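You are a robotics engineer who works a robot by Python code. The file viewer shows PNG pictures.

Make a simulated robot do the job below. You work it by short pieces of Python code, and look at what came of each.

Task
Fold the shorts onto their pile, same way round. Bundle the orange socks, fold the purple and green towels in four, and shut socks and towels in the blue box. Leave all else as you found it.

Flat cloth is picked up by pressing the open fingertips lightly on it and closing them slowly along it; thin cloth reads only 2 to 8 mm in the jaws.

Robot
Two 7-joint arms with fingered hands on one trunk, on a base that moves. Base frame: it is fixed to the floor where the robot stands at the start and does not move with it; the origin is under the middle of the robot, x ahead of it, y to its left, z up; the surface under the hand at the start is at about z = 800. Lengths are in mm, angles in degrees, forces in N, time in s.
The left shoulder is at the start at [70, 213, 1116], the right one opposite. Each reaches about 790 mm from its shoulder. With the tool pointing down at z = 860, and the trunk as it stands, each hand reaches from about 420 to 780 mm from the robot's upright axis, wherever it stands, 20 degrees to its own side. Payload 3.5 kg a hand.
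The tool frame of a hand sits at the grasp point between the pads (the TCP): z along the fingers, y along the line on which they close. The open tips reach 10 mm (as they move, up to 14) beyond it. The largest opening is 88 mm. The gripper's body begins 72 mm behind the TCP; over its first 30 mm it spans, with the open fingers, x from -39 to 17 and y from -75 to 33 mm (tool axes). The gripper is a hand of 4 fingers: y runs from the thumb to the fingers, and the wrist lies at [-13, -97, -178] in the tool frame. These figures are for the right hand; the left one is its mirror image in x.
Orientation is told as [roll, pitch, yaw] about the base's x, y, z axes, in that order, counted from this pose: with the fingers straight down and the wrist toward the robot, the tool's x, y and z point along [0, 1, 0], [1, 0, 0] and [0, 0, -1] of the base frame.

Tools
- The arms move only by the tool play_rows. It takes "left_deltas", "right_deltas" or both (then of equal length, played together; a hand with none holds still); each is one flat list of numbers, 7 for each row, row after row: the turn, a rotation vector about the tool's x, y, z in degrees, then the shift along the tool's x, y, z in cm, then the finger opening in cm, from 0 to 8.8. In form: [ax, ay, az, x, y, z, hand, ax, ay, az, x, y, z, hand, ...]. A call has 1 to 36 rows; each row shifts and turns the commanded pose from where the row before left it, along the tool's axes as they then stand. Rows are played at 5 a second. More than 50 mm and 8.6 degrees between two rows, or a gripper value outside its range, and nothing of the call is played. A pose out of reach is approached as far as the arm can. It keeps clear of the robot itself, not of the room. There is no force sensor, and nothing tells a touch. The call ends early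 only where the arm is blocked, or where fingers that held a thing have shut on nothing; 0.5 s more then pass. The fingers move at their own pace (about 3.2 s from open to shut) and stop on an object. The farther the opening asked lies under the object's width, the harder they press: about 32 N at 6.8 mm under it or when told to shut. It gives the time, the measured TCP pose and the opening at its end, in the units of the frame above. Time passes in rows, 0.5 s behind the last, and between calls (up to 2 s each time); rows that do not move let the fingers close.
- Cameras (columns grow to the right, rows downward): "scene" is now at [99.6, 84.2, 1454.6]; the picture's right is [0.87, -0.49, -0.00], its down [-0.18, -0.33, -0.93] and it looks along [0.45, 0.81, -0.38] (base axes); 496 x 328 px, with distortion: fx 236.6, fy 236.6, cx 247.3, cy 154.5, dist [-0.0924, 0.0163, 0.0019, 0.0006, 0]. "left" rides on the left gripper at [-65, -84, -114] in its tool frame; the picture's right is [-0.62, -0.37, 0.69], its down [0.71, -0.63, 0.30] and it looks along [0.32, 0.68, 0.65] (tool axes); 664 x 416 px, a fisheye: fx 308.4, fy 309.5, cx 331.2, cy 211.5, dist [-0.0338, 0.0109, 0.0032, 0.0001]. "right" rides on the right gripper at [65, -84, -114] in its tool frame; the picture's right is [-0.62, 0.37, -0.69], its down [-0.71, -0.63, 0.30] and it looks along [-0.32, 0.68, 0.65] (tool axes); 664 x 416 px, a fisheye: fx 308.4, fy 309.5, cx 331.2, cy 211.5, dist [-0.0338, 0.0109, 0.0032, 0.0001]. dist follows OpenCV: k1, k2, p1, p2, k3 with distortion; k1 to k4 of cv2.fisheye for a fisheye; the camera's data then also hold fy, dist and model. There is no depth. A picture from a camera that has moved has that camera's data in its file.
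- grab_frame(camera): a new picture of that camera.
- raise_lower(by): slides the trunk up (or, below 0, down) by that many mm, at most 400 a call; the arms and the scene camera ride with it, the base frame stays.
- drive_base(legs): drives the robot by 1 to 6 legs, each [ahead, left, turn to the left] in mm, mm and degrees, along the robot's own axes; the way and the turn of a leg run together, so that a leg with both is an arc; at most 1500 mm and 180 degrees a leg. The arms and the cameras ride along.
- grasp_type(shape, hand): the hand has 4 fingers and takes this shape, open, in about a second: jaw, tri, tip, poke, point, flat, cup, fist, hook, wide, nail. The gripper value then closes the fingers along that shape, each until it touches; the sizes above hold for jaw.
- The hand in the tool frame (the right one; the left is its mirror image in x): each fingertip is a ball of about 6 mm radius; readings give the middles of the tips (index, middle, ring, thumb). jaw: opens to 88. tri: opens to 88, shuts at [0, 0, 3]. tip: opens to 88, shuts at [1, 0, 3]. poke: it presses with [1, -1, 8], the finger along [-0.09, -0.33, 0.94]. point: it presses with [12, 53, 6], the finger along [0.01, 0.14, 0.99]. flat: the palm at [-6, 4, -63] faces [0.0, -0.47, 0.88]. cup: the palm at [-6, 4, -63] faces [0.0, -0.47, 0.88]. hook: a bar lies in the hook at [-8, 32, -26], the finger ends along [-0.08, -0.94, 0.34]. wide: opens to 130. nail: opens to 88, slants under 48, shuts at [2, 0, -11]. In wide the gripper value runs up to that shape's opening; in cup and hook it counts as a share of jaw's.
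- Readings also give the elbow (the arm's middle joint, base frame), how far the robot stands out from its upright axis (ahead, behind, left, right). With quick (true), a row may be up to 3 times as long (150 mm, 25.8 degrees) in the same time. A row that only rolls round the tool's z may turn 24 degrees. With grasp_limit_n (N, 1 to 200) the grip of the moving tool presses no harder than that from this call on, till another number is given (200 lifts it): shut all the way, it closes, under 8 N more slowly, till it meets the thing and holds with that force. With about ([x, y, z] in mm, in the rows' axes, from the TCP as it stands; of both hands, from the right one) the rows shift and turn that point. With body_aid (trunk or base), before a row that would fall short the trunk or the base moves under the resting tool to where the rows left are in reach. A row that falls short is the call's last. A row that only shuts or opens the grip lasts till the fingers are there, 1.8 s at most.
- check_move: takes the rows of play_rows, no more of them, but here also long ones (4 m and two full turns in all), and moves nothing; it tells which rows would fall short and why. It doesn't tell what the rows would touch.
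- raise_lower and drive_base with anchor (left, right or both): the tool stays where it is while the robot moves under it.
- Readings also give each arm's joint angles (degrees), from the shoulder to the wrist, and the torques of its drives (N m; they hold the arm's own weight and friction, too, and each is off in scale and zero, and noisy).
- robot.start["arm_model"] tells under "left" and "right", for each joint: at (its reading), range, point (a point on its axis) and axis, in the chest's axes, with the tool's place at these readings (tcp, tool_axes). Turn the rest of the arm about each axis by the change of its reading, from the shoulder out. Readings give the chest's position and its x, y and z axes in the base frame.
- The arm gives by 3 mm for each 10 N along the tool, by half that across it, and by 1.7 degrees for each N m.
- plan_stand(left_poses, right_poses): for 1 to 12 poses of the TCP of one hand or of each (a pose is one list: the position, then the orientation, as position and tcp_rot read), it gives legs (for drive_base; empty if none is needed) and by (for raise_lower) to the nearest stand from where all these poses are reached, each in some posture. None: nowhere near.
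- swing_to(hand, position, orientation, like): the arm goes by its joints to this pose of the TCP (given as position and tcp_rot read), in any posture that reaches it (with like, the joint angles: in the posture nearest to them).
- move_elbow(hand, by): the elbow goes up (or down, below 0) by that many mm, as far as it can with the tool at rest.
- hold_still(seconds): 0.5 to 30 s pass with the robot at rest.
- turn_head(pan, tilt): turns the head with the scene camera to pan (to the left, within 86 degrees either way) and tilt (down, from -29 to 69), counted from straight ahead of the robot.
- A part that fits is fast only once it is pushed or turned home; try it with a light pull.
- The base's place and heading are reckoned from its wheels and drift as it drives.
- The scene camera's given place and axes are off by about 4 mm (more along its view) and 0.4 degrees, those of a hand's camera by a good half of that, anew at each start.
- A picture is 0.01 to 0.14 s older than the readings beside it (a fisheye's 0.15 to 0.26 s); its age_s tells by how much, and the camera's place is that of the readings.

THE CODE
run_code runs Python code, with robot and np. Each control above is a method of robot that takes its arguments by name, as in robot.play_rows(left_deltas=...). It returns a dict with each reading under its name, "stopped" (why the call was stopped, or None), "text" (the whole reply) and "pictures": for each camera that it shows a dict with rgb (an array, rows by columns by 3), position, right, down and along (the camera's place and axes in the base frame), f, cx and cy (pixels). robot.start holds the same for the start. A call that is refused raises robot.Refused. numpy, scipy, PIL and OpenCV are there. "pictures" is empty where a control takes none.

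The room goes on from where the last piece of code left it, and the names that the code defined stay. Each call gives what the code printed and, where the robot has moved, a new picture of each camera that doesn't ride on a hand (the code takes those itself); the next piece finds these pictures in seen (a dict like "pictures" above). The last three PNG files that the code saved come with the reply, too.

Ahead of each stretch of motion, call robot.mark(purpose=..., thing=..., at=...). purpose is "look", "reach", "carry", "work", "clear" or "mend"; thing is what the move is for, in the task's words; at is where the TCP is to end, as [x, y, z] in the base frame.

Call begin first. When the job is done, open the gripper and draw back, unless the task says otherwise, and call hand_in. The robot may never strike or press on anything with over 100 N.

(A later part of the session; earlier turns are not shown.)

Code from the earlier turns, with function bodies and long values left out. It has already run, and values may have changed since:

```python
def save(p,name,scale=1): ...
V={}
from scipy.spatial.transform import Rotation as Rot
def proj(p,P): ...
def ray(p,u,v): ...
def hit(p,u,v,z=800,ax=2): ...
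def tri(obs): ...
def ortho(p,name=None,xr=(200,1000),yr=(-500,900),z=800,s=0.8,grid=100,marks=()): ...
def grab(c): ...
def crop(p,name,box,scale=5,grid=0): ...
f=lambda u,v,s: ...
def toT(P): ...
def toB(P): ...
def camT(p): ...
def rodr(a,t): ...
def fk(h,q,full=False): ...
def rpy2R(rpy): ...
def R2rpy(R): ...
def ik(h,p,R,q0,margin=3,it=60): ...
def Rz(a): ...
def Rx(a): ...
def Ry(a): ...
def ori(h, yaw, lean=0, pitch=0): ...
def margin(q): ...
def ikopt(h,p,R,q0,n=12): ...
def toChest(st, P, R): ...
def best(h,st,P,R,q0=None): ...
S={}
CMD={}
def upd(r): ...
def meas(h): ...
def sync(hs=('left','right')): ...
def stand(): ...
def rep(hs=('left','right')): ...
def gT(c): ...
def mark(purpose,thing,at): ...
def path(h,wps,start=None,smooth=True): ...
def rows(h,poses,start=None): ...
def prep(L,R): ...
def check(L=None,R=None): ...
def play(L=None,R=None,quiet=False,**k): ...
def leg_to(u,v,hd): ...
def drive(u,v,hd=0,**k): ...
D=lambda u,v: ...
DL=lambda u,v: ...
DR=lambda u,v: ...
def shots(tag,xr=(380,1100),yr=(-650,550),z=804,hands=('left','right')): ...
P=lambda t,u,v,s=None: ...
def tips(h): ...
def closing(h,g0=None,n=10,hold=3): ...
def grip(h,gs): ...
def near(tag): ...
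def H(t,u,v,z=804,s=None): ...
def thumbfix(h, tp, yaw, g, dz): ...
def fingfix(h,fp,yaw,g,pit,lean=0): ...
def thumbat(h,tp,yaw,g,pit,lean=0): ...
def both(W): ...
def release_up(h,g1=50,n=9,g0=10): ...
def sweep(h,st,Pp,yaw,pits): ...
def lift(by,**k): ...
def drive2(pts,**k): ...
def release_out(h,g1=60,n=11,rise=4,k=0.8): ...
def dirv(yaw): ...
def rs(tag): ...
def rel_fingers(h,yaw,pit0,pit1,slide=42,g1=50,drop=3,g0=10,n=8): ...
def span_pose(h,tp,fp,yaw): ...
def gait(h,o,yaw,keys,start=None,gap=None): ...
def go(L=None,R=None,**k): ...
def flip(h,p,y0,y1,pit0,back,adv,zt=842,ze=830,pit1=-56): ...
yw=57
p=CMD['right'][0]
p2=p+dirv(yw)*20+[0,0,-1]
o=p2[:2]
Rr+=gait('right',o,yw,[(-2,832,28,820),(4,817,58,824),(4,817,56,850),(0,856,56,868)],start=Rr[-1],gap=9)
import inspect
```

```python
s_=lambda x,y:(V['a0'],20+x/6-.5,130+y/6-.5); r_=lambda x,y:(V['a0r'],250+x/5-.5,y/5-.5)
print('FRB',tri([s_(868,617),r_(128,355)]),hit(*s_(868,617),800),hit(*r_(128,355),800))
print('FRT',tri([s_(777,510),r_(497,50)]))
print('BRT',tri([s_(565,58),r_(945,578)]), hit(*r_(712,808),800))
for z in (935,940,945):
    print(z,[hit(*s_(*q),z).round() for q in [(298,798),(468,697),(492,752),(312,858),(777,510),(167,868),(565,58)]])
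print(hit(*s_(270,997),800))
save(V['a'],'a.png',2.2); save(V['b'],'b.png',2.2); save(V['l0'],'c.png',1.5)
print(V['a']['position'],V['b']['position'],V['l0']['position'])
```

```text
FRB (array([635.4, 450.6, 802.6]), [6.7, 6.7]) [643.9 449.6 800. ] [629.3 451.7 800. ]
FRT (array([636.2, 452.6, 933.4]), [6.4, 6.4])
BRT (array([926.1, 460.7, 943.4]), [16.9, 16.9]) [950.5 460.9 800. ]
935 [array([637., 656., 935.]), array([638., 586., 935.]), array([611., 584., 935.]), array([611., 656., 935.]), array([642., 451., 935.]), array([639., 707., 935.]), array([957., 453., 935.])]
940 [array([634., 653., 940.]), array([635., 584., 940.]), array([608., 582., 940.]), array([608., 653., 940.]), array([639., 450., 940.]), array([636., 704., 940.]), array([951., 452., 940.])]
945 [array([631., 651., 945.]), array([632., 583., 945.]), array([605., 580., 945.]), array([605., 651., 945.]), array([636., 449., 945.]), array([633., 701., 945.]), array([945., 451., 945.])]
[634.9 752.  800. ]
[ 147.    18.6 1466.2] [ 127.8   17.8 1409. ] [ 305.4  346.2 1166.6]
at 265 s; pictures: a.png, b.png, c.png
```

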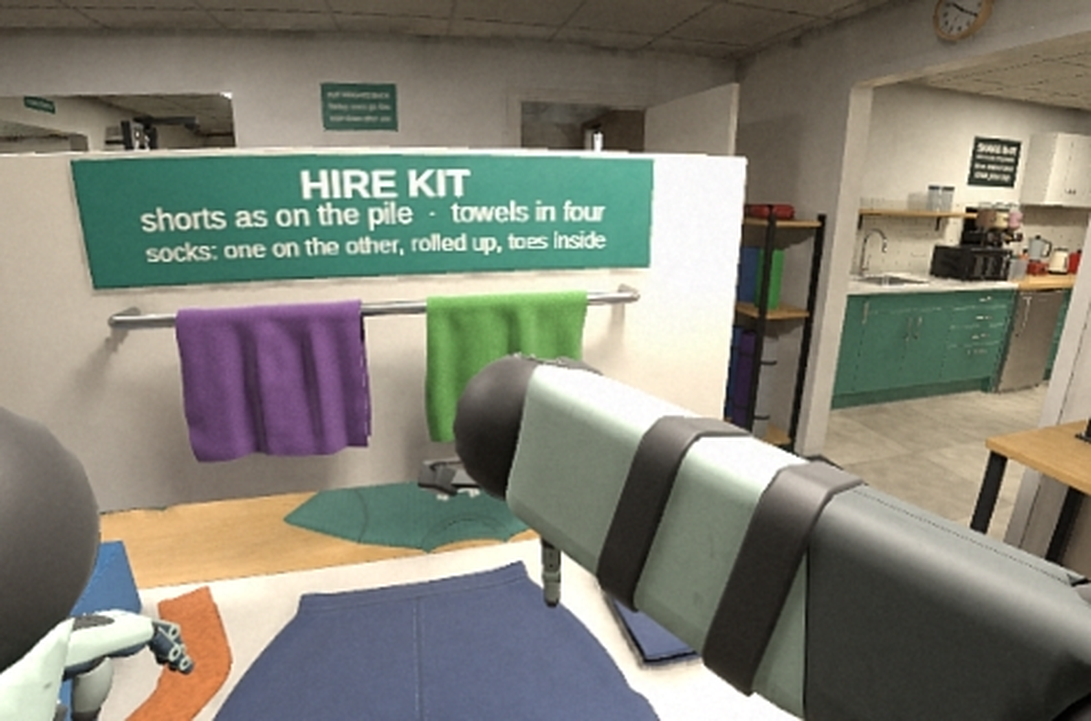

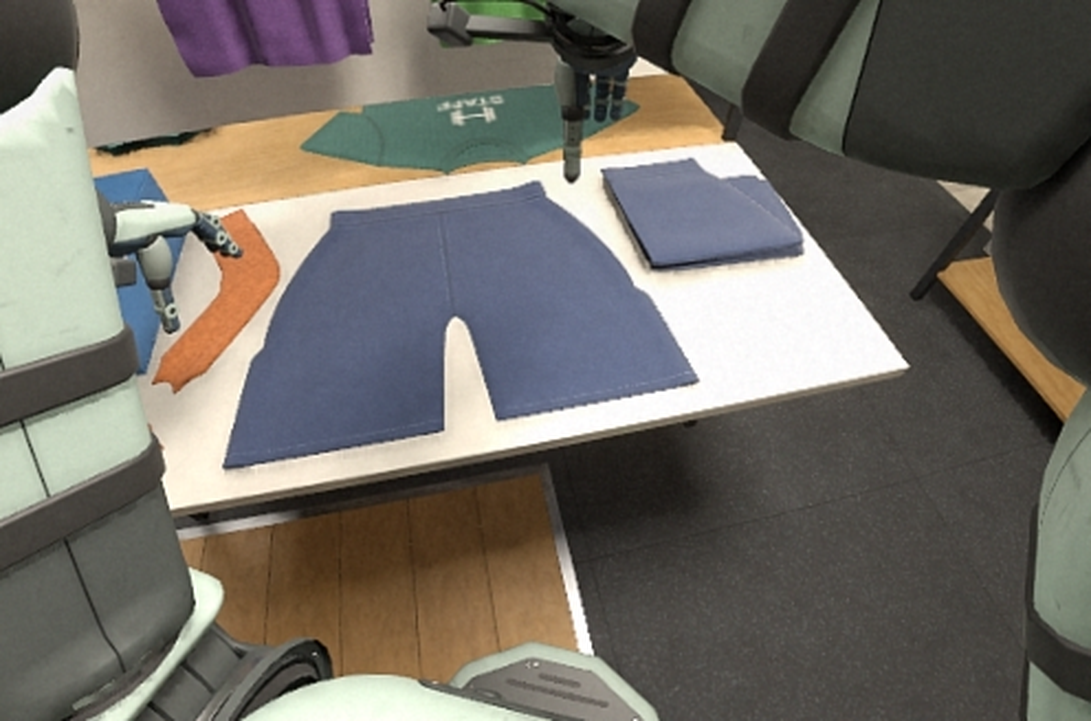

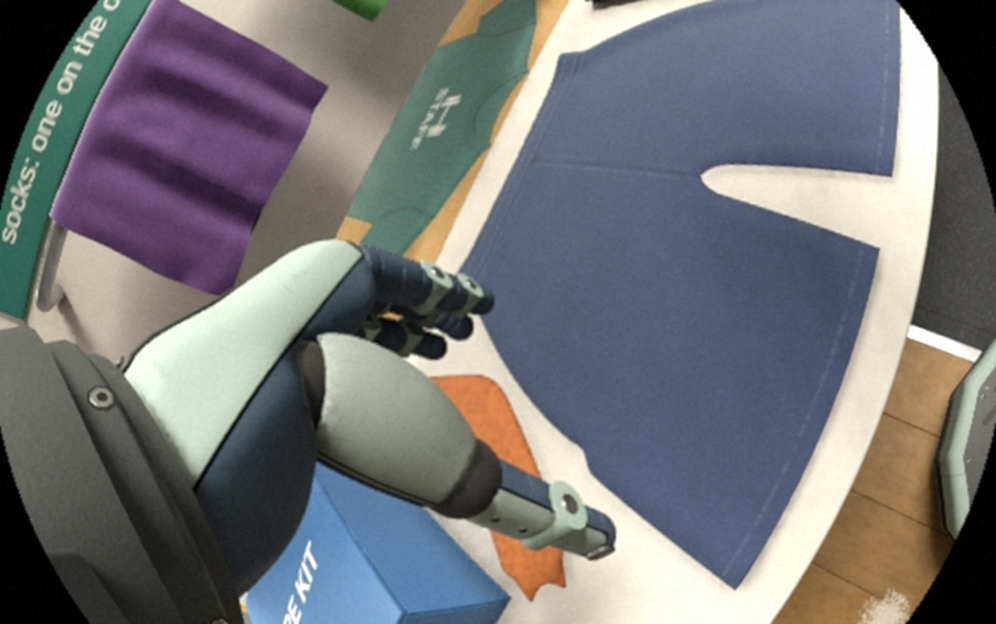

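```python
print(S['stands out'],S['trunk travel left (down, up)'])
HU,HZ=953.,935.
def lidpose(th,pitch,r=335,v=620,yaw=0):
    a=np.radians(th); return np.array([HU-r*np.cos(a),v,HZ+r*np.sin(a)]), Rot.from_euler('y',-pitch+60,degrees=True).as_matrix()@ori('left',yaw,0,60)
import time; t0=time.time()
arc=[(0,60),(35,50),(70,38),(100,25)]
print(np.round(lidpose(100,25)[1]-ori('left',0,0,25),3).max())
for st in [(200,400,0,1197),(240,400,0,1197),(240,400,0,1270),(240,500,0,1270),(240,450,-15,1270),(240,450,-15,1197),(200,450,-25,1270),(240,330,0,1270)]:
    print(st,[round(best('left',st,*lidpose(*a))[0]) for a in arc],[round(best('right',st,np.array([705,560,830.]),ori('right',y,0,-22))[0]) for y in (0,20)],round(time.time()-t0))
```

```text
[580.0, 260.0, 460.0, 410.0] [-760.0, 80.0]
-0.0
(200, 400, 0, 1197) [-51, -32, 36, -17] [-28, -34] 0
(240, 400, 0, 1197) [-71, -68, 31, 30] [-16, -11] 0
(240, 400, 0, 1270) [-76, -42, 27, 40] [-13, -10] 0
(240, 500, 0, 1270) [-74, -29, 30, 28] [15, 17] 1
(240, 450, -15, 1270) [-102, -86, 15, 40] [-40, -44] 1
(240, 450, -15, 1197) [-105, -116, 15, 34] [-46, -45] 1
(200, 450, -25, 1270) [-98, -76, 16, 39] [-96, -96] 1
(240, 330, 0, 1270) [-75, -23, 29, 44] [-59, -57] 1
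at 265 s; pictures: none, as the robot has not moved
```

```python
def lidpose(th,rot,yaw,p0,r=335,v=620):
    a=np.radians(th); return np.array([HU-r*np.cos(a),v,HZ+r*np.sin(a)]), Rot.from_euler('y',rot,degrees=True).as_matrix()@ori('left',yaw,0,p0)
t0=time.time(); res=[]
for u in (100,150,200,240):
  for v,hd in ((300,0),(450,0),(600,0),(450,20),(300,20),(600,-20),(600,20)):
    for z in (1197,1275):
      for yaw in (0,-30,-55,30):
        st=(u,v,hd,z)
        m0=best('left',st,*lidpose(0,0,yaw,58))[0]
        if m0<3: continue
        m1=max(best('left',st,*lidpose(98,r,yaw,58))[0] for r in (35,55))
        res.append((round(min(m0,m1)),st,yaw,round(m0),round(m1)))
res.sort(reverse=True); print(time.time()-t0)
for r in res[:25]: print(r)
```

```text
13.265854597091675
(29, (240, 600, -20, 1275), -55, 29, 53)
(28, (240, 450, 0, 1275), -30, 28, 37)
(22, (200, 600, -20, 1275), -55, 31, 22)
(14, (240, 300, 0, 1275), 0, 14, 45)
(12, (240, 600, -20, 1197), -55, 12, 45)
(10, (240, 300, 0, 1197), 0, 10, 31)
(9, (240, 450, 0, 1197), -30, 14, 9)
(-1, (240, 600, 0, 1197), -30, 6, -1)
(-6, (200, 300, 0, 1275), 0, 16, -6)
(-9, (200, 600, -20, 1197), -55, 17, -9)
(-17, (240, 300, 0, 1275), -30, 21, -17)
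(-19, (200, 450, 0, 1275), -30, 31, -19)
(-20, (240, 600, 0, 1275), -55, 34, -20)
(-23, (200, 300, 0, 1197), 0, 13, -23)
(-30, (240, 450, 0, 1275), -55, 35, -30)
(-31, (240, 600, 0, 1197), -55, 21, -31)
(-32, (240, 300, 0, 1197), -30, 30, -32)
(-33, (200, 450, 0, 1197), -30, 20, -33)
(-35, (240, 300, 20, 1275), 0, 30, -35)
(-39, (150, 600, -20, 1275), -55, 31, -39)
(-41, (240, 450, 0, 1197), -55, 27, -41)
(-48, (240, 300, 20, 1197), 0, 23, -48)
(-49, (200, 300, 0, 1275), -30, 25, -49)
(-49, (150, 300, 0, 1275), 0, 19, -49)
(-50, (240, 450, 20, 1275), -30, 37, -50)
at 265 s; pictures: none, as the robot has not moved
```

```python
o=np.array([555,100,0.]); d=dirv(57); n_=dirv(147)
sv=lambda p:(round(float((p-o)@d)),round(float((p-o)@n_)),round(float(p[2])))
print('cuff',sv(H('a0l',545,163,803)),sv(H('a0l',485,249,803)),sv(H('a0r',307,334,803)))
print('rear',sv(H('a0r',190,480,808)),sv(H('a0r',328,622,812)),sv(H('a0r',185,463,820)))
print('scene',[sv(H('a0',*q)) for q in [(563,455,803),(628,455,808),(632,388,820)]])
crop(V['a0l'],'a.png',(250,55,390,190),6); crop(V['a0r'],'b.png',(110,200,350,416),4)
for st in [(240,460,0,1275),(240,490,0,1275),(240,520,-5,1275),(230,490,5,1275)]:
    print(st,[round(best('left',st,*lidpose(th,th*.42,-32,58))[0]) for th in (0,15,30,50,70,85,100)],[round(best('right',st,np.array([705,v,830.]),ori('right',y,0,-22))[0]) for y,v in ((0,540),(15,560),(0,600))])
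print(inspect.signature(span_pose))
```

```text
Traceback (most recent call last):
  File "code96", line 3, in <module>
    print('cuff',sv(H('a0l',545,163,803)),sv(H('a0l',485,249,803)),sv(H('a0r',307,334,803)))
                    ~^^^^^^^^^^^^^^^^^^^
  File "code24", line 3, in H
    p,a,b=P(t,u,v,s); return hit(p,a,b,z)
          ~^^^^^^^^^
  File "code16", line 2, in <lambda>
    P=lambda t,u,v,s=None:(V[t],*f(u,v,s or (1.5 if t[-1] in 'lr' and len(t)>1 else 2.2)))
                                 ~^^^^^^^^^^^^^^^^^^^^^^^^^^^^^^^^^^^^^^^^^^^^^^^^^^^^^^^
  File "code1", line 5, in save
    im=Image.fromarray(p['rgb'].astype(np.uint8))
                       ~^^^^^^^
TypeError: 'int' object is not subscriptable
at 265 s; pictures: none, as the robot has not moved
```

```python
f=lambda u,v,s:((u+.5)/s-.5,(v+.5)/s-.5)
print('cuff',sv(H('a0l',545,163,803)),sv(H('a0l',485,249,803)),sv(H('a0r',307,334,803)))
print('rear',sv(H('a0r',190,480,808)),sv(H('a0r',328,622,812)),sv(H('a0r',185,463,820)))
print('scene',[sv(H('a0',*q)) for q in [(563,455,803),(628,455,808),(632,388,820)]])
crop(V['a0l'],'a.png',(250,55,390,190),6); crop(V['a0r'],'b.png',(110,200,350,416),4)
for st in [(240,460,0,1275),(240,490,0,1275),(240,520,-5,1275),(230,490,5,1275)]:
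    print(st,[round(best('left',st,*lidpose(th,th*.42,-32,58))[0]) for th in (0,15,30,50,70,85,100)],[round(best('right',st,np.array([705,v,830.]),ori('right',y,0,-22))[0]) for y,v in ((0,540),(15,560),(0,600))])
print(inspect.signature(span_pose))
```

```text
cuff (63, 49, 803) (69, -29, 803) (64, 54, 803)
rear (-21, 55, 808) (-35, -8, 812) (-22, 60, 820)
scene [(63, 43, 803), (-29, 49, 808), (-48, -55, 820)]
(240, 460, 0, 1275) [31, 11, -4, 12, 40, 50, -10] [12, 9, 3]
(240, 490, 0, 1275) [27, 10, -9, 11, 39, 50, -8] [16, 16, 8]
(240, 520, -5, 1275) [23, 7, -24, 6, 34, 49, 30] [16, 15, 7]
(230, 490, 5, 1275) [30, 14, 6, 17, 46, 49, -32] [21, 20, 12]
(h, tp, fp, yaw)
at 265 s; pictures: a.png, b.png
```

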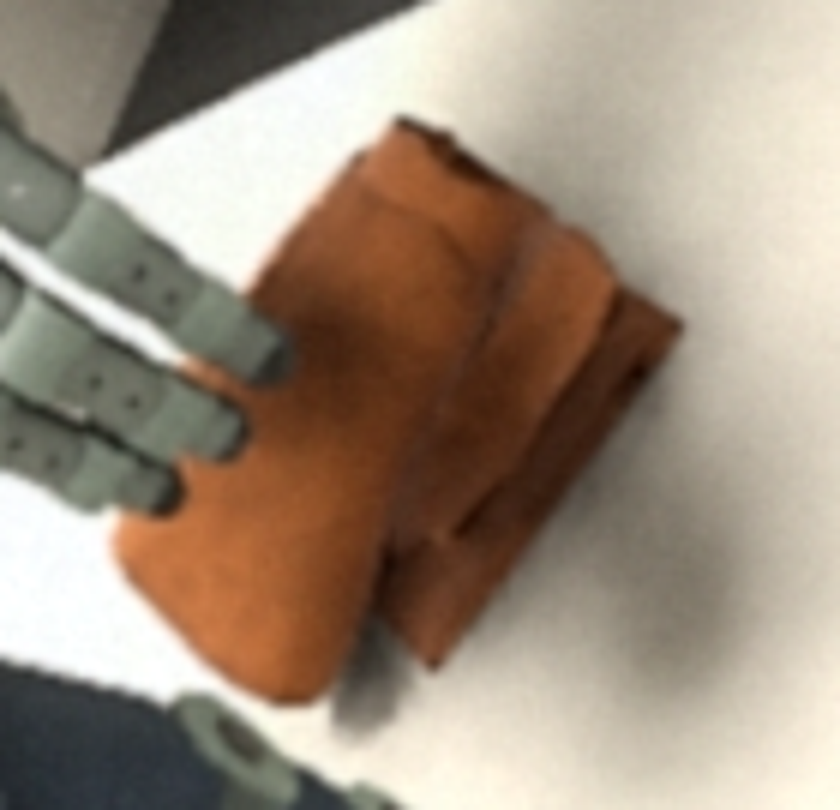

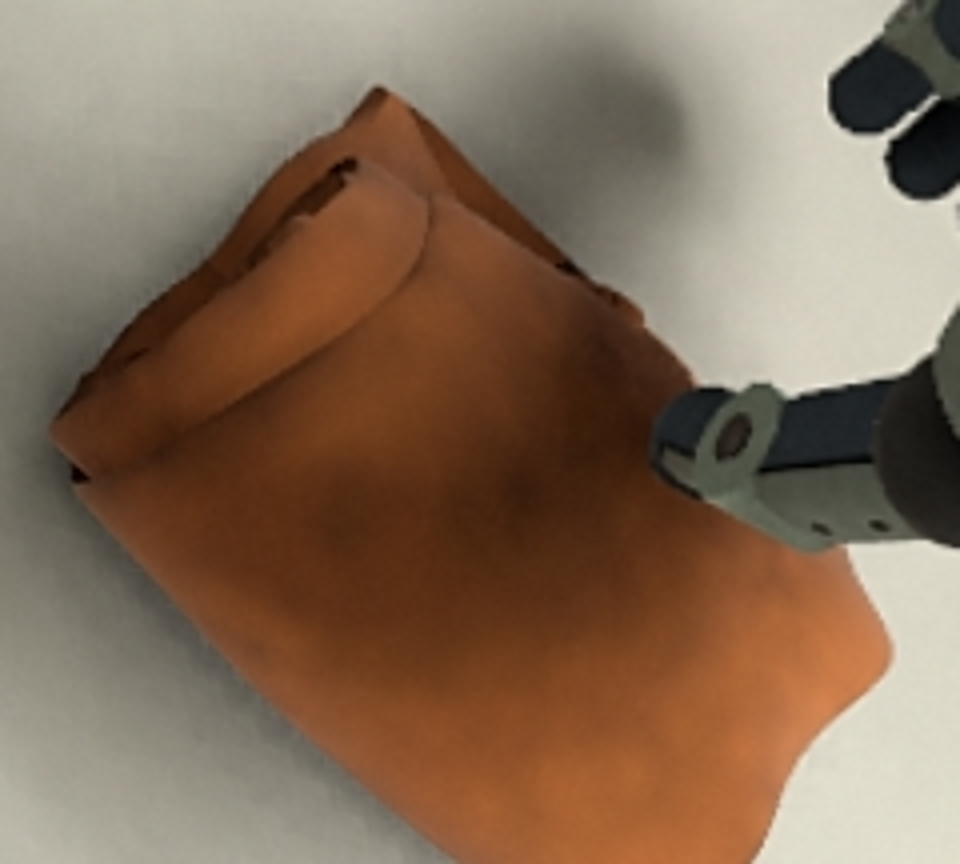

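```python
res=[]; t0=time.time()
for u_ in (215,235):
  for v_ in (420,460,500):
    for hd_ in (0,8,15):
      for yw in (-20,-35):
        st=(u_,v_,hd_,1275)
        ms=[round(best('left',st,*lidpose(th,ro,yw,58))[0]) for th,ro in ((0,0),(15,-3),(30,-3),(50,5),(75,25),(100,50))]
        mr=round(best('right',st,np.array([705,560,830.]),ori('right',15,0,-22))[0])
        res.append((min(ms+[mr]),st,yw,ms,mr))
res.sort(reverse=True); print(time.time()-t0)
for r_1 in res[:10]: print(r_1)
```

```text
4.517323970794678
(-20, (235, 500, 0, 1275), -20, [17, 9, -3, 5, 41, -20], 16)
(-21, (235, 460, 0, 1275), -20, [22, 13, -2, 5, 41, -21], 9)
(-24, (235, 420, 0, 1275), -20, [25, 15, 4, 7, 42, -24], -1)
(-32, (235, 500, 0, 1275), -35, [29, 16, 7, 11, 47, -32], 16)
(-34, (235, 460, 0, 1275), -35, [31, 18, 9, 13, 48, -34], 9)
(-37, (215, 500, 0, 1275), -20, [19, 12, 5, 10, 46, -37], 15)
(-37, (215, 460, 0, 1275), -20, [25, 15, 6, 10, 47, -37], 8)
(-38, (235, 420, 0, 1275), -35, [28, 21, 12, 16, 51, -38], -1)
(-40, (215, 420, 0, 1275), -20, [26, 17, 8, 11, 48, -40], -8)
(-44, (235, 460, 8, 1275), -20, [24, 17, 7, 12, 49, -44], 19)
at 265 s; pictures: none, as the robot has not moved
```

```python
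C=np.array([555,100,0.])+16*dirv(57)+10*dirv(147)
mark('reach','orange socks',[C[0],C[1],808])
upd(robot.grasp_type(shape='wide',hand='right'))
CMD['right'][2]=130.
print(S['right_grip_width'],S['right_fingertips'])
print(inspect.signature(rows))
Rr=ori('right',57,0,1.5)
go(R=path('right',[(2,[C[0],C[1],848],Rr,114),(2,[C[0],C[1],826],None,114)]))
print(S['right_fingertips'],np.round(tips('right')))
near('a1')
```

```text
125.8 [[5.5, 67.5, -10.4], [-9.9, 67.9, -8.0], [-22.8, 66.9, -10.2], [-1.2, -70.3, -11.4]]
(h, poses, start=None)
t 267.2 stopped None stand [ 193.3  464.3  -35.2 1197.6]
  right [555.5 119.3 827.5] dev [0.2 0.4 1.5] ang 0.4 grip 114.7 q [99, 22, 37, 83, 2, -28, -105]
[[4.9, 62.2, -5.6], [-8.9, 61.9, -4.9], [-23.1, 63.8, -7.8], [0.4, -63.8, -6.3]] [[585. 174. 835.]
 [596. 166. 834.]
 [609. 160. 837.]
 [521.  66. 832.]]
at 267 s; pictures: scene, a.png, b.png
```

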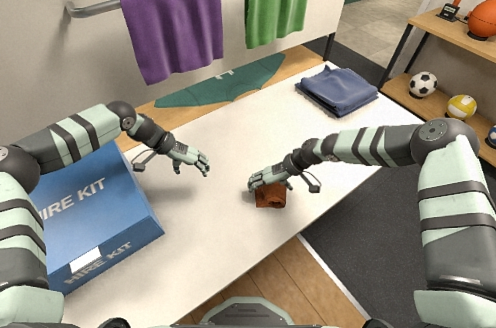

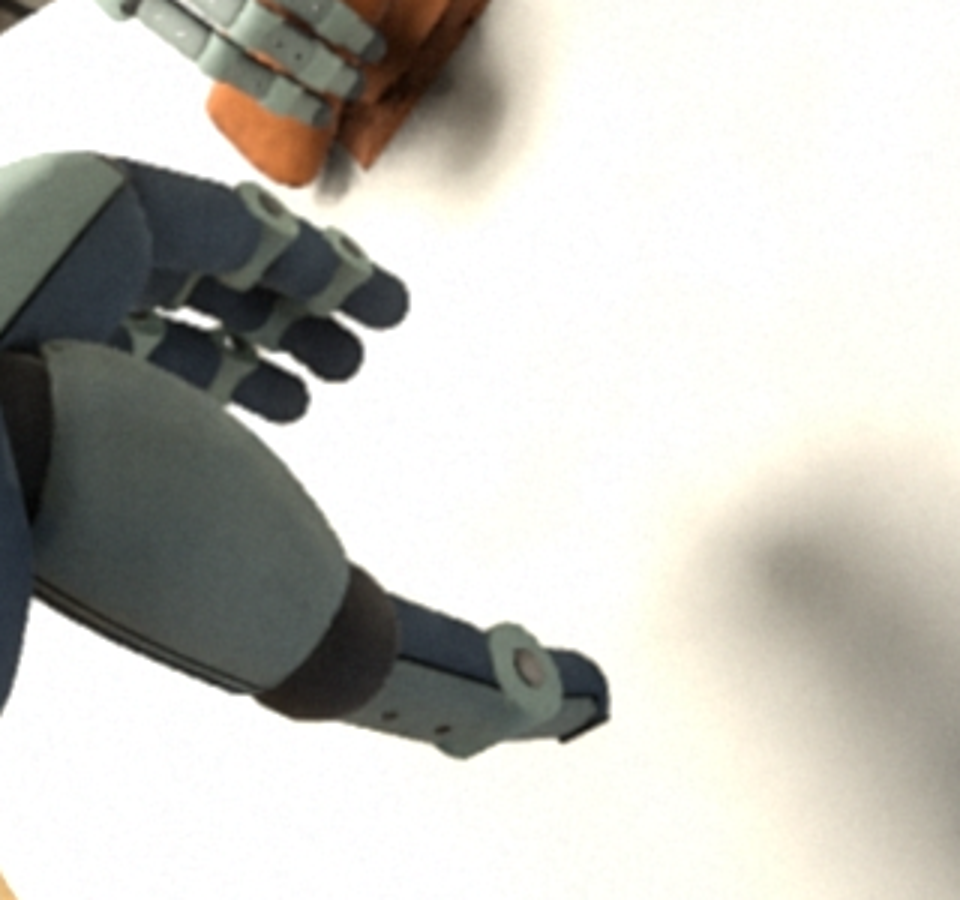

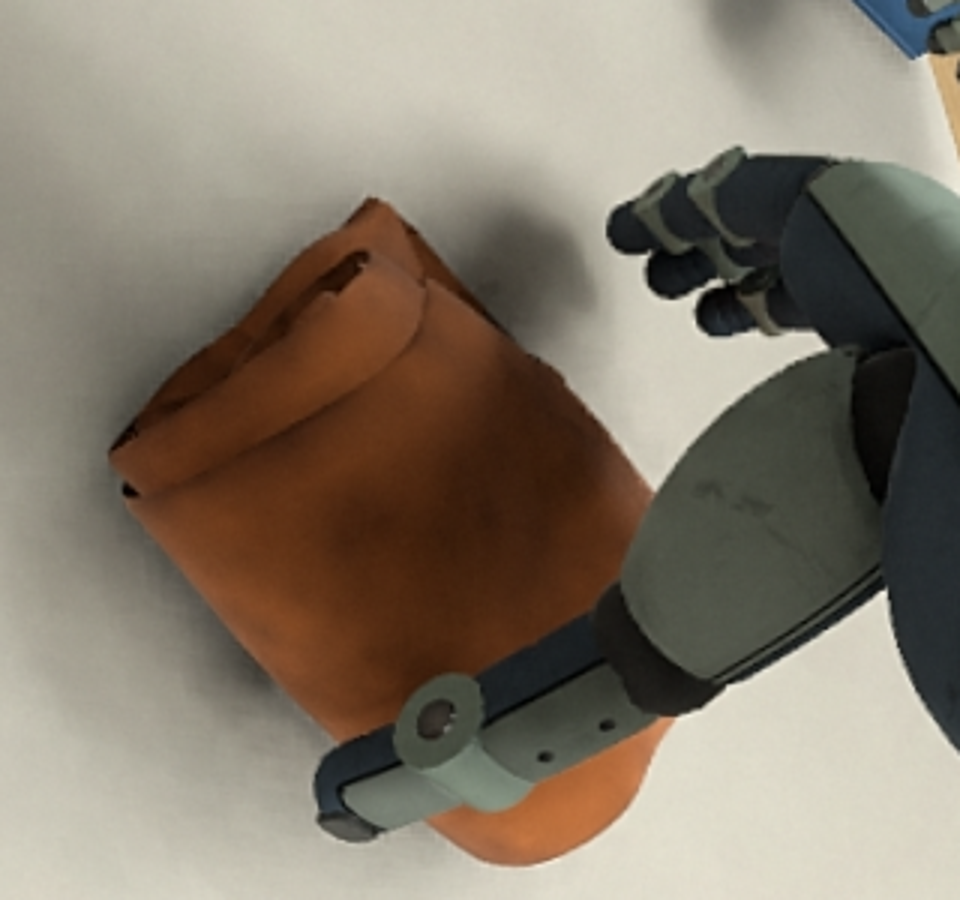

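```python
Rr=ori('right',57,0,-3)
pz=lambda z,s=0:np.array([C[0],C[1],z])+s*dirv(57)
L_=path('right',[(3,pz(805),Rr,114)])
for g_,z_,s_2 in [(108,806.5,0),(102,808.5,0),(96,810,0),(90,811.5,0),(84,813,-1),(78,815,-2),(72,817,-3),(66,818.5,-4),(60,820,-5),(60,820,-5)]:
    L_.append((pz(z_,s_2),Rr,g_))
go(R=L_,grasp_limit_n=9)
print(np.round(tips('right')))
V['a2l']=gT('left');V['a2r']=gT('right')
crop(V['a2l'],'a.png',(250,55,390,190),6); crop(V['a2r'],'b.png',(144,110,464,410),3)
```

```text
t 270.2 stopped None stand [ 193.3  464.3  -35.2 1197.6]
  right [552.5 115.6 821.9] dev [-0.1  0.9  1.9] ang 0.2 grip 63.2 q [100, 19, 35, 84, 5, -26, -104]
[[567. 148. 817.]
 [580. 141. 817.]
 [591. 134. 819.]
 [533.  85. 820.]]
at 271 s; pictures: scene, a.png, b.png
```

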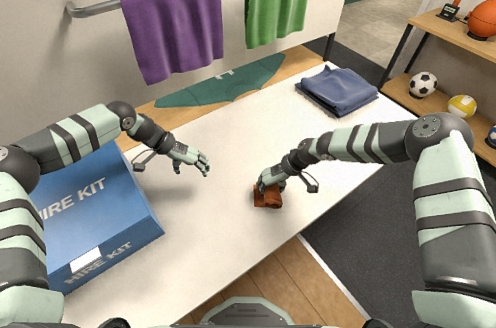

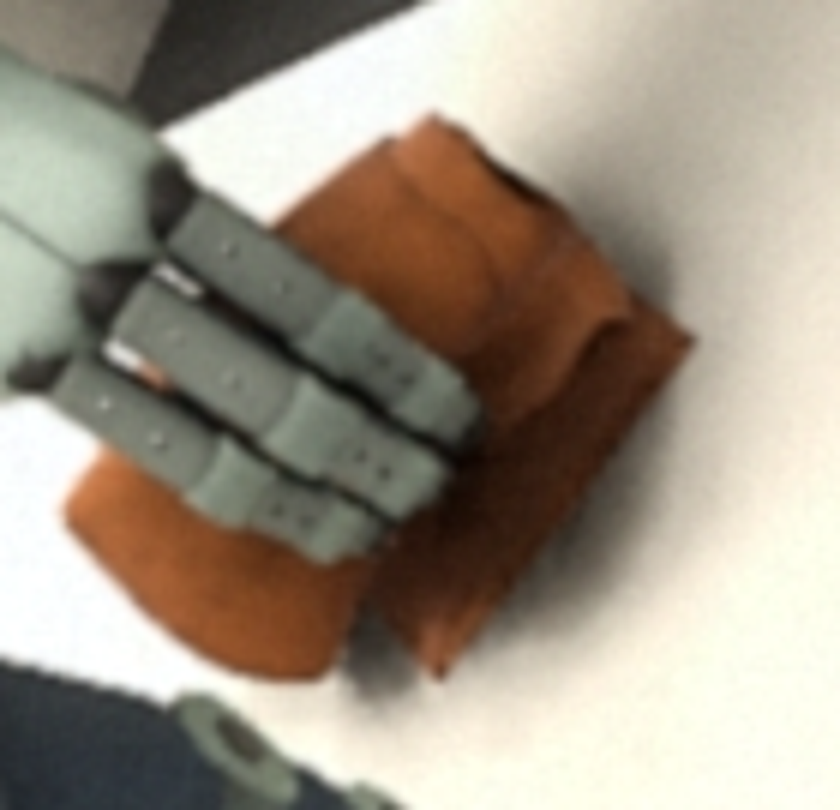

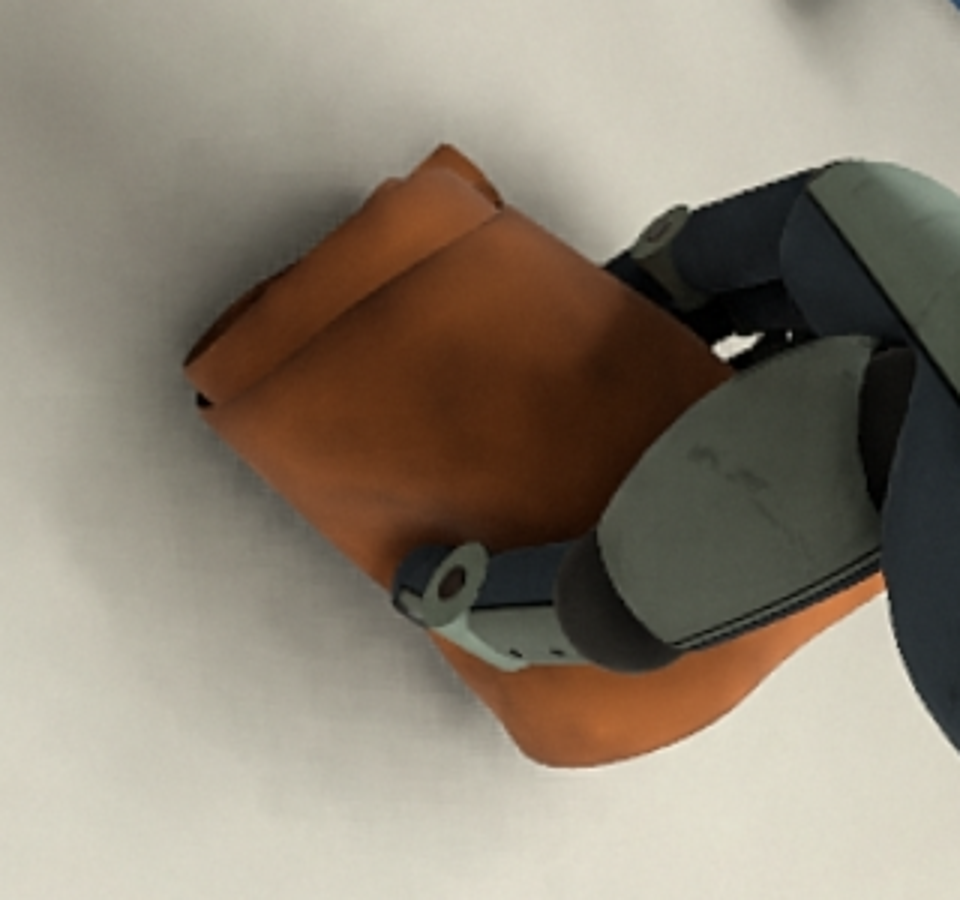

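```python
L_=[(pz(819,-5),Rr,g_) for g_ in (54,48,42,36,34,34,34)]
go(R=L_,grasp_limit_n=8)
p0=CMD['right'][0]
mark('carry','orange socks',[500,65,950])
go(R=path('right',[(4,p0+[-3,-3,45],None,None)]))
V['a3l']=gT('left');V['a3r']=gT('right')
crop(V['a3l'],'a.png',(230,40,390,200),6); crop(V['a3r'],'b.png',(144,110,464,410),3)
```

```text
t 273.9 stopped None stand [ 193.3  464.3  -35.2 1197.6]
  right [552.9 115.2 821.2] dev [0.3 0.5 2.2] ang 0.2 grip 27.0 q [100, 19, 35, 83, 5, -26, -104]
t 275.1 stopped None stand [ 193.3  464.3  -35.2 1197.6]
  right [549.7 112.  865.9] dev [0.1 0.3 1.9] ang 0.2 grip 27.0 q [107, 22, 36, 89, 8, -28, -103]
at 275 s; pictures: scene, a.png, b.png
```

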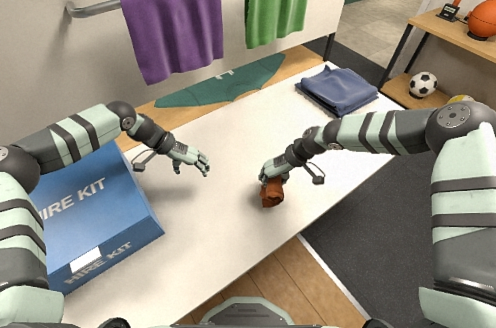

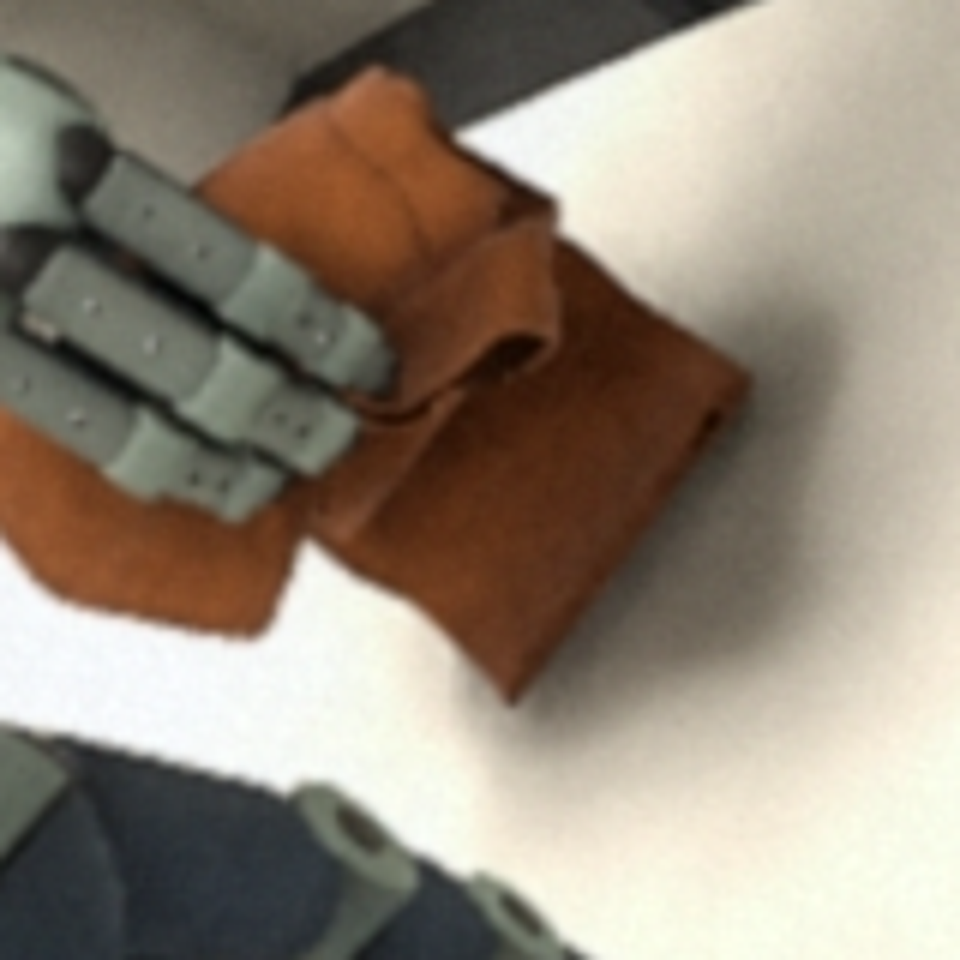

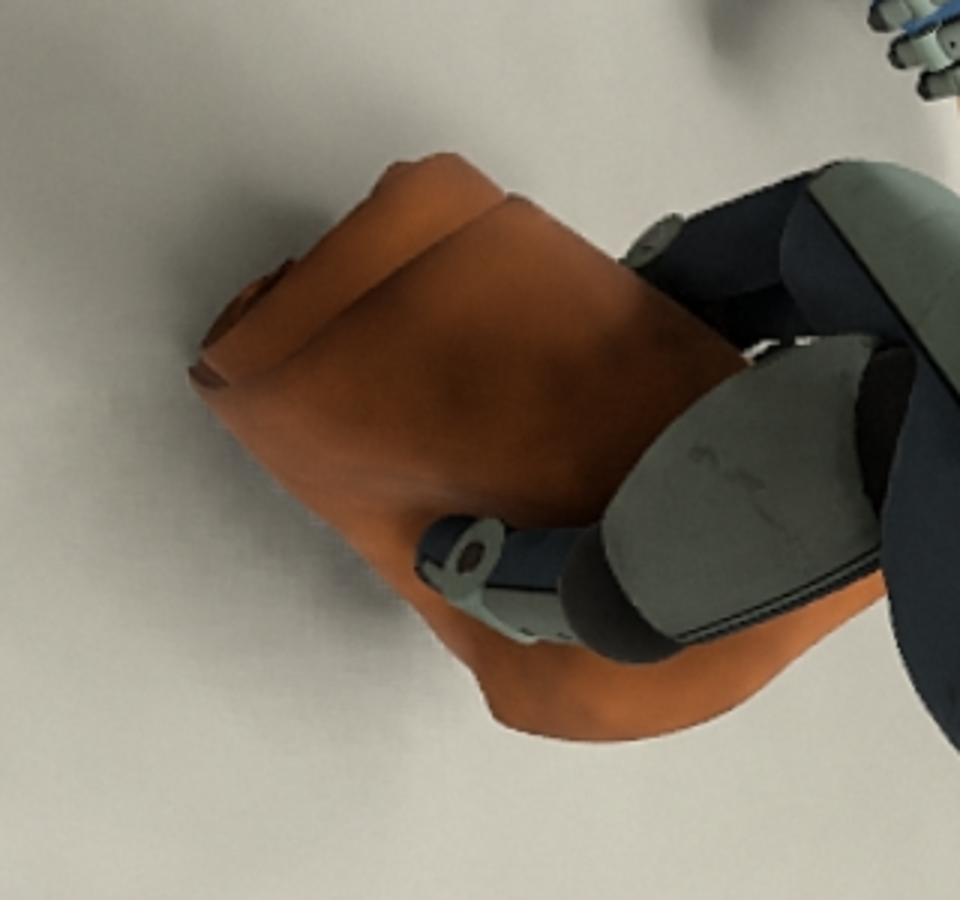

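```python
ST=(238,480,3); s0=stand()
def pre(p,R,st=ST,dz=78,s0=None):
    s0=s0 or stand(); a=Rz(s0[2]-st[2]); q=a@(np.array(p,float)-[st[0],st[1],0])+[s0[0],s0[1],-dz]; return q,a@R
pl,Rl=pre([560,665,1000],ori('left',-35,0,55)); pr,Rr2=pre([720,340,1035],ori('right',35,0,-5))
print(pl,pr)
Ll=path('left',[(4,[665,330,945],ori('left',-108,0,20),60),(7,pl,Rl,50)])
Lr=path('right',[(3,CMD['right'][0]+[-8,-8,55],None,None),(8,pr,Rr2,None)])
check(Ll,Lr)
for p_,R_,g_ in Ll: print(p_.round(),(p_+R_@[13,-97,-178]).round(),(p_+R_@[-65,-84,-114]).round())
```

```text
[560.7 410.6 922. ] [485.5  56.2 957. ]
left n 11 max step 26 mm 7.0 deg
right n 11 max step 25 mm 7.5 deg
every row is in reach
left fingertips at the last pose, as now bent (base frame): [[354.0, 582.0, 953.0], [365.0, 591.0, 953.0], [374.0, 602.0, 954.0], [327.0, 621.0, 885.0]]
right fingertips at the last pose, as now bent (base frame): [[436.0, 263.0, 954.0], [442.0, 251.0, 954.0], [443.0, 235.0, 958.0], [402.0, 245.0, 959.0]]
[711. 303. 902.] [ 779.  393. 1071.] [ 704.  418. 1007.]
[698. 311. 920.] [ 765.  418. 1078.] [ 685.  432. 1016.]
[681. 320. 937.] [ 745.  445. 1084.] [ 662.  448. 1025.]
[665. 330. 945.] [ 724.  471. 1079.] [ 640.  462. 1023.]
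[649. 341. 944.] [ 696.  497. 1065.] [ 613.  477. 1010.]
[630. 355. 940.] [ 664.  525. 1047.] [582. 493. 995.]
[610. 370. 936.] [ 629.  551. 1027.] [551. 508. 978.]
[592. 385. 931.] [ 595.  574. 1005.] [521. 521. 961.]
[576. 398. 927.] [563. 593. 984.] [494. 529. 945.]
[565. 407. 923.] [536. 604. 963.] [472. 532. 930.]
[561. 411. 922.] [515. 607. 945.] [458. 527. 919.]
at 275 s; pictures: scene
```

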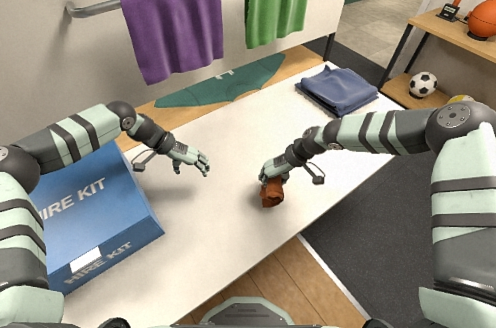

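```python
pl,Rl=pre([560,665,1015],ori('left',-35,0,55))
Ll=path('left',[(4,[665,330,955],ori('left',-108,0,20),60),(7,pl,Rl,50)])
go(Ll,Lr)
lift(78); print(S['left_elbow'],toT(S['left_elbow']),S['trunk travel left (down, up)'])
mark('reach','blue box lid',[560,665,1015])
drive(*ST)
shots('a4')
```

```text
t 277.8 stopped None stand [ 193.3  464.3  -35.2 1196.6]
  left [559.4 411.8 936.3] dev [-1.3  1.2 -0.7] ang 0.1 grip 50.0 q [40, 79, 56, 135, -61, -15, -145]
  right [486.4  56.8 959.4] dev [0.9 0.6 2.4] ang 0.3 grip 26.8 q [130, 40, 35, 120, 28, 7, -50]
[189.0, 971.0, 1204.0] [ 571.8  807.2 1204. ] [-838.0, 2.0]
t 282.4 stopped None stand [ 241.7  477.5    4.3 1273.9]
  left [ 552.9  671.4 1014.2] dev [-1.3  1.2 -0.7] ang 0.0 grip 50.0 q [39, 80, 58, 135, -61, -15, -145]
  right [ 723.   351.8 1036.6] dev [0.9 0.6 2.4] ang 0.0 grip 26.8 q [130, 40, 36, 120, 29, 7, -51]
at 284 s; pictures: scene, a.png, b.png, c.png
```

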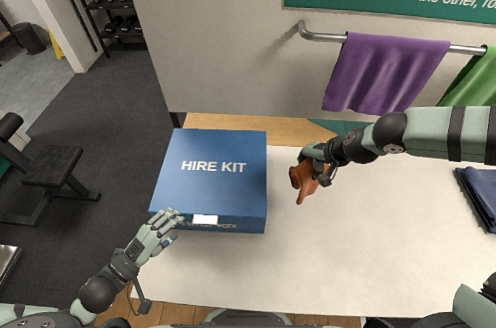

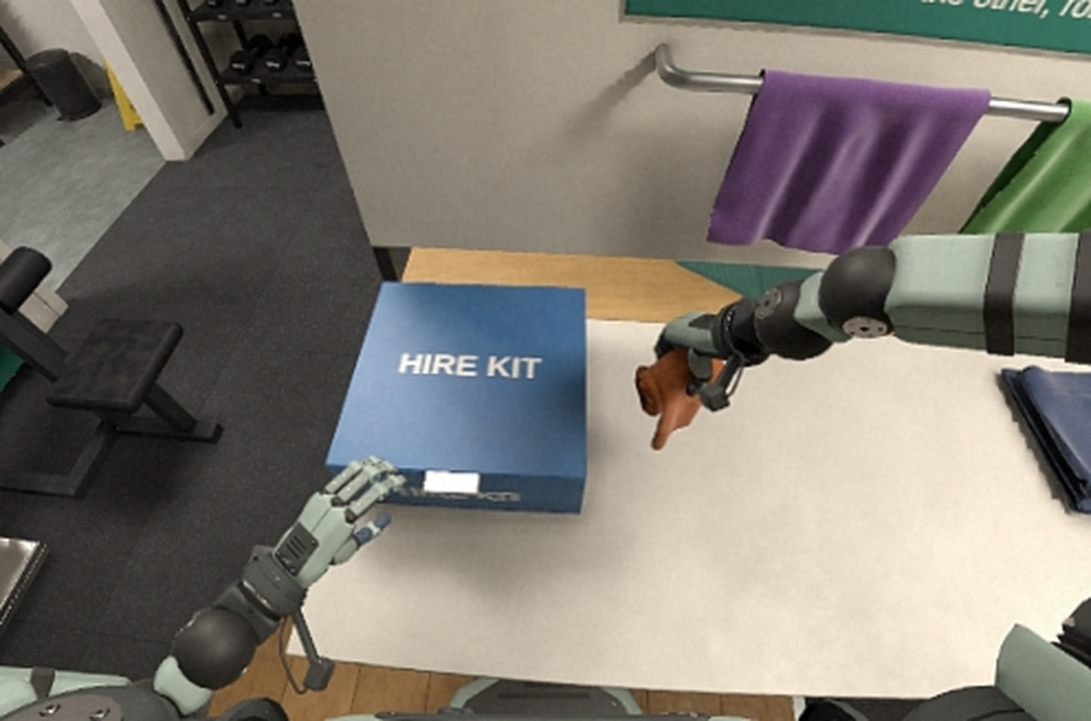

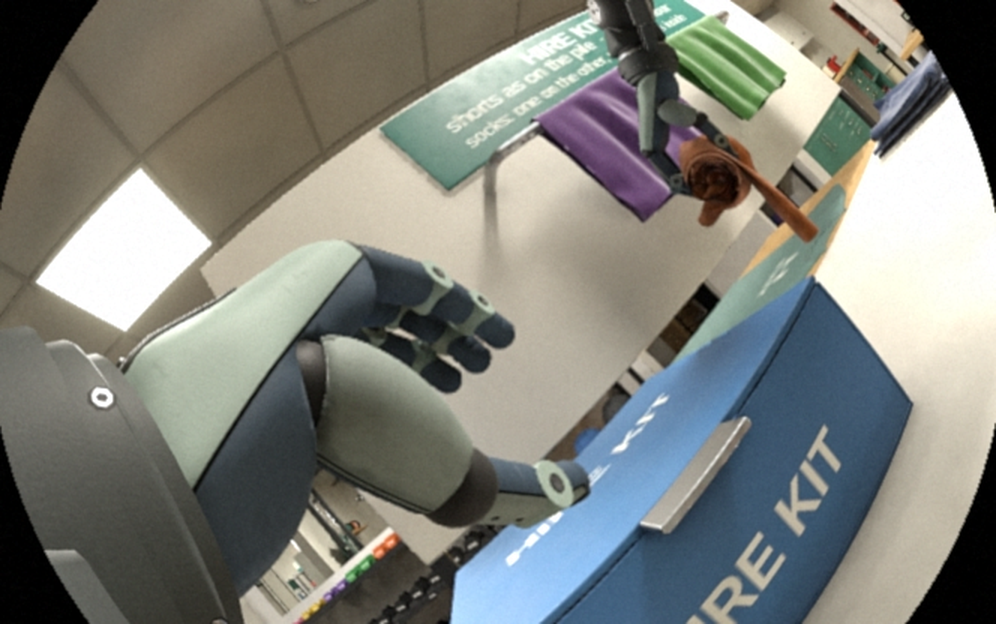

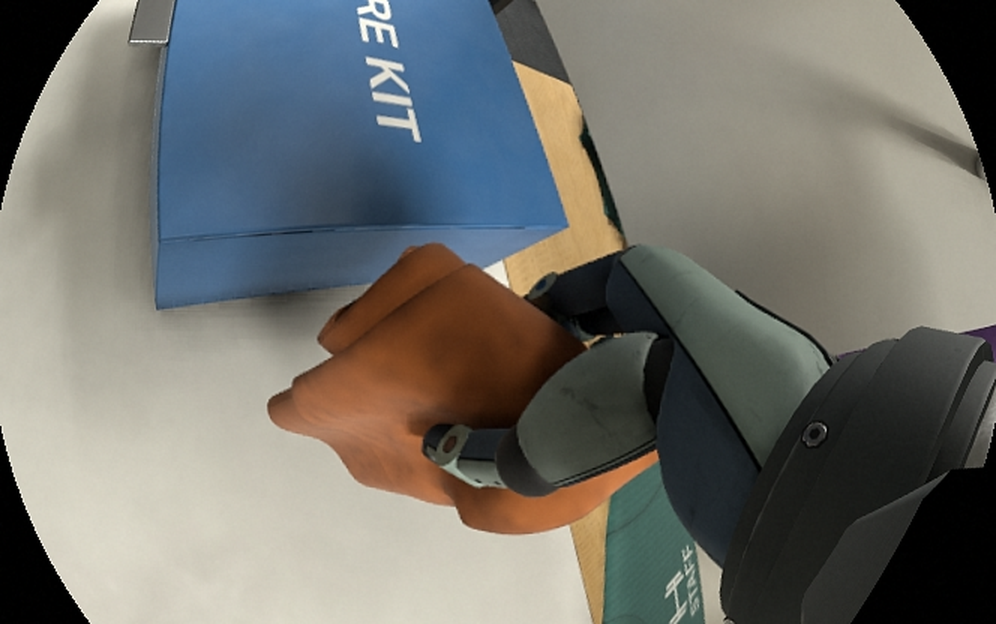

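```python
A='a4'
print('tab FR',tri([P(A,478,491),P(A+'l',744,418),P(A+'r',131,41)]),tri([P(A+'l',744,418),P(A+'r',131,41)]))
print('tab BR',tri([P(A,478,473),P(A+'l',722,422),P(A+'r',168,41)]))
print('tab FL',tri([P(A,424,488),P(A+'l',662,526)]))
print('lid FR',tri([P(A,587,477),P(A+'l',812,278),P(A+'r',159,238)]))
print('lid BR',tri([P(A,586,289),P(A+'r',566,222)]))
print('box FRB',tri([P(A,581,514),P(A+'l',912,404),P(A+'r',156,309)]))
print([H(A,*q,937) for q in [(328,464),(383,282),(586,289),(587,477)]])
print('sign corner',tri([P(A,622,22),P(A+'l',447,192)]),'bracket',tri([P(A,662,47),P(A+'l',491,175)]))
print('panel corner',tri([P(A,370,246),P(A+'l',425,567)]))
print('purple top L',tri([P(A,763,69),P(A+'l',535,120)]),'bottom L',tri([P(A,708,240),P(A+'l',644,221)]))
crop(V[A+'l'],'a.png',(400,250,530,380),7,grid=10); crop(V[A+'l'],'b.png',(420,60,570,180),6,grid=20)
```

```text
tab FR (array([607.6, 590.5, 929.3]), [6.5, 5.2, 3.5]) (array([603.1, 591.2, 928.1]), [2.3, 2.3])
tab BR (array([631.8, 592. , 929.7]), [7.1, 6.6, 2.5])
tab FL (array([613. , 659.9, 923.4]), [4.1, 4.1])
lid FR (array([637.4, 455.1, 928.2]), [6.5, 5.3, 4.0])
lid BR (array([964. , 468.8, 934.7]), [8.0, 8.0])
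box FRB (array([636. , 455.6, 791.4]), [7.1, 6.3, 3.8])
[array([630.8, 794.7, 937. ]), array([963. , 808.7, 937. ]), array([971. , 464.3, 937. ]), array([640.6, 454.5, 937. ])]
sign corner (array([1020.7,  446.7, 1336.6]), [0.8, 0.8]) bracket (array([1009.4,  388.6, 1309.7]), [10.9, 10.9])
panel corner (array([1039.3,  851.4,  948.1]), [0.1, 0.1])
purple top L (array([ 955.6,  284.5, 1315. ]), [8.0, 8.0]) bottom L (array([ 948.4,  297.1, 1075.8]), [0.5, 0.5])
at 284 s; pictures: a.png, b.png
```

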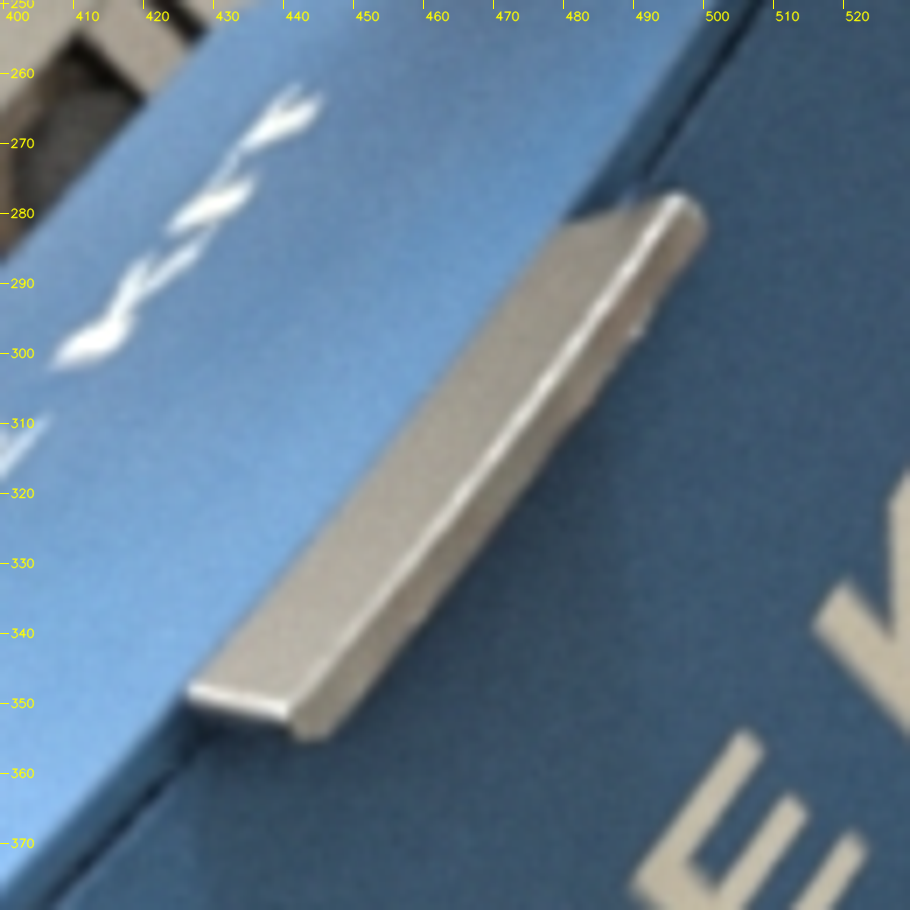

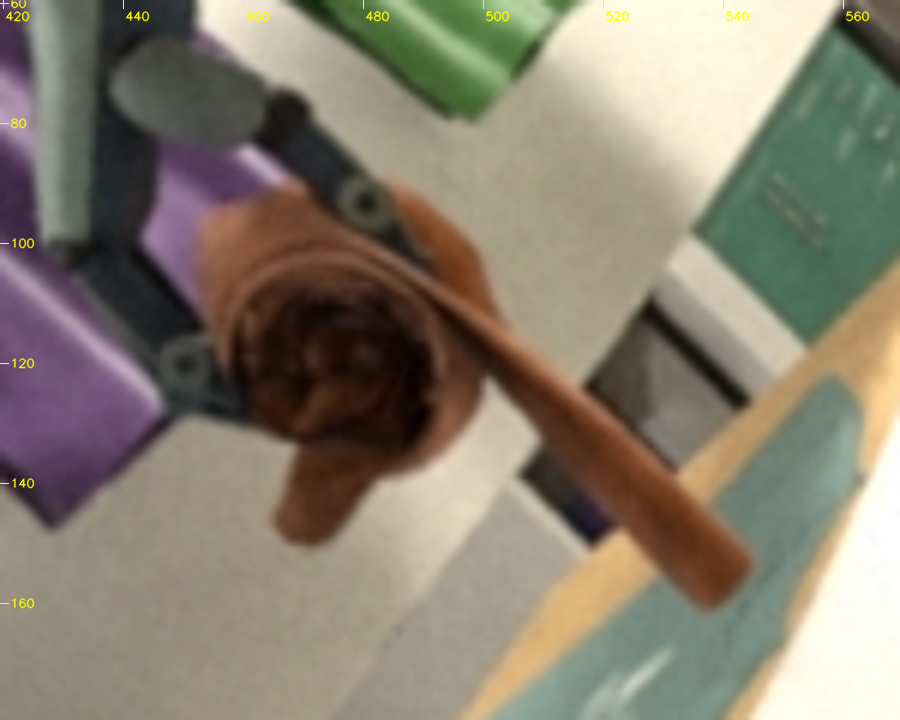

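```python
mark('reach','blue box lid',[618,624,929])
R0l=ori('left',-35,0,60)
go(L=path('left',[(4,[577,651,936],R0l,44)]))
V['a5l']=gT('left'); save(V['a5l'],'a.png',1.5); print(np.round(tips('left')))
```

```text
t 284.8 stopped None stand [ 241.7  477.5    4.3 1273.9]
  left [574.8 651.5 935.7] dev [-2.2  0.5 -0.3] ang 0.2 grip 43.0 q [33, 60, 60, 110, -73, -18, -135]
[[586. 637. 958.]
 [595. 649. 958.]
 [600. 662. 959.]
 [566. 658. 909.]]
at 285 s; pictures: scene, a.png
```

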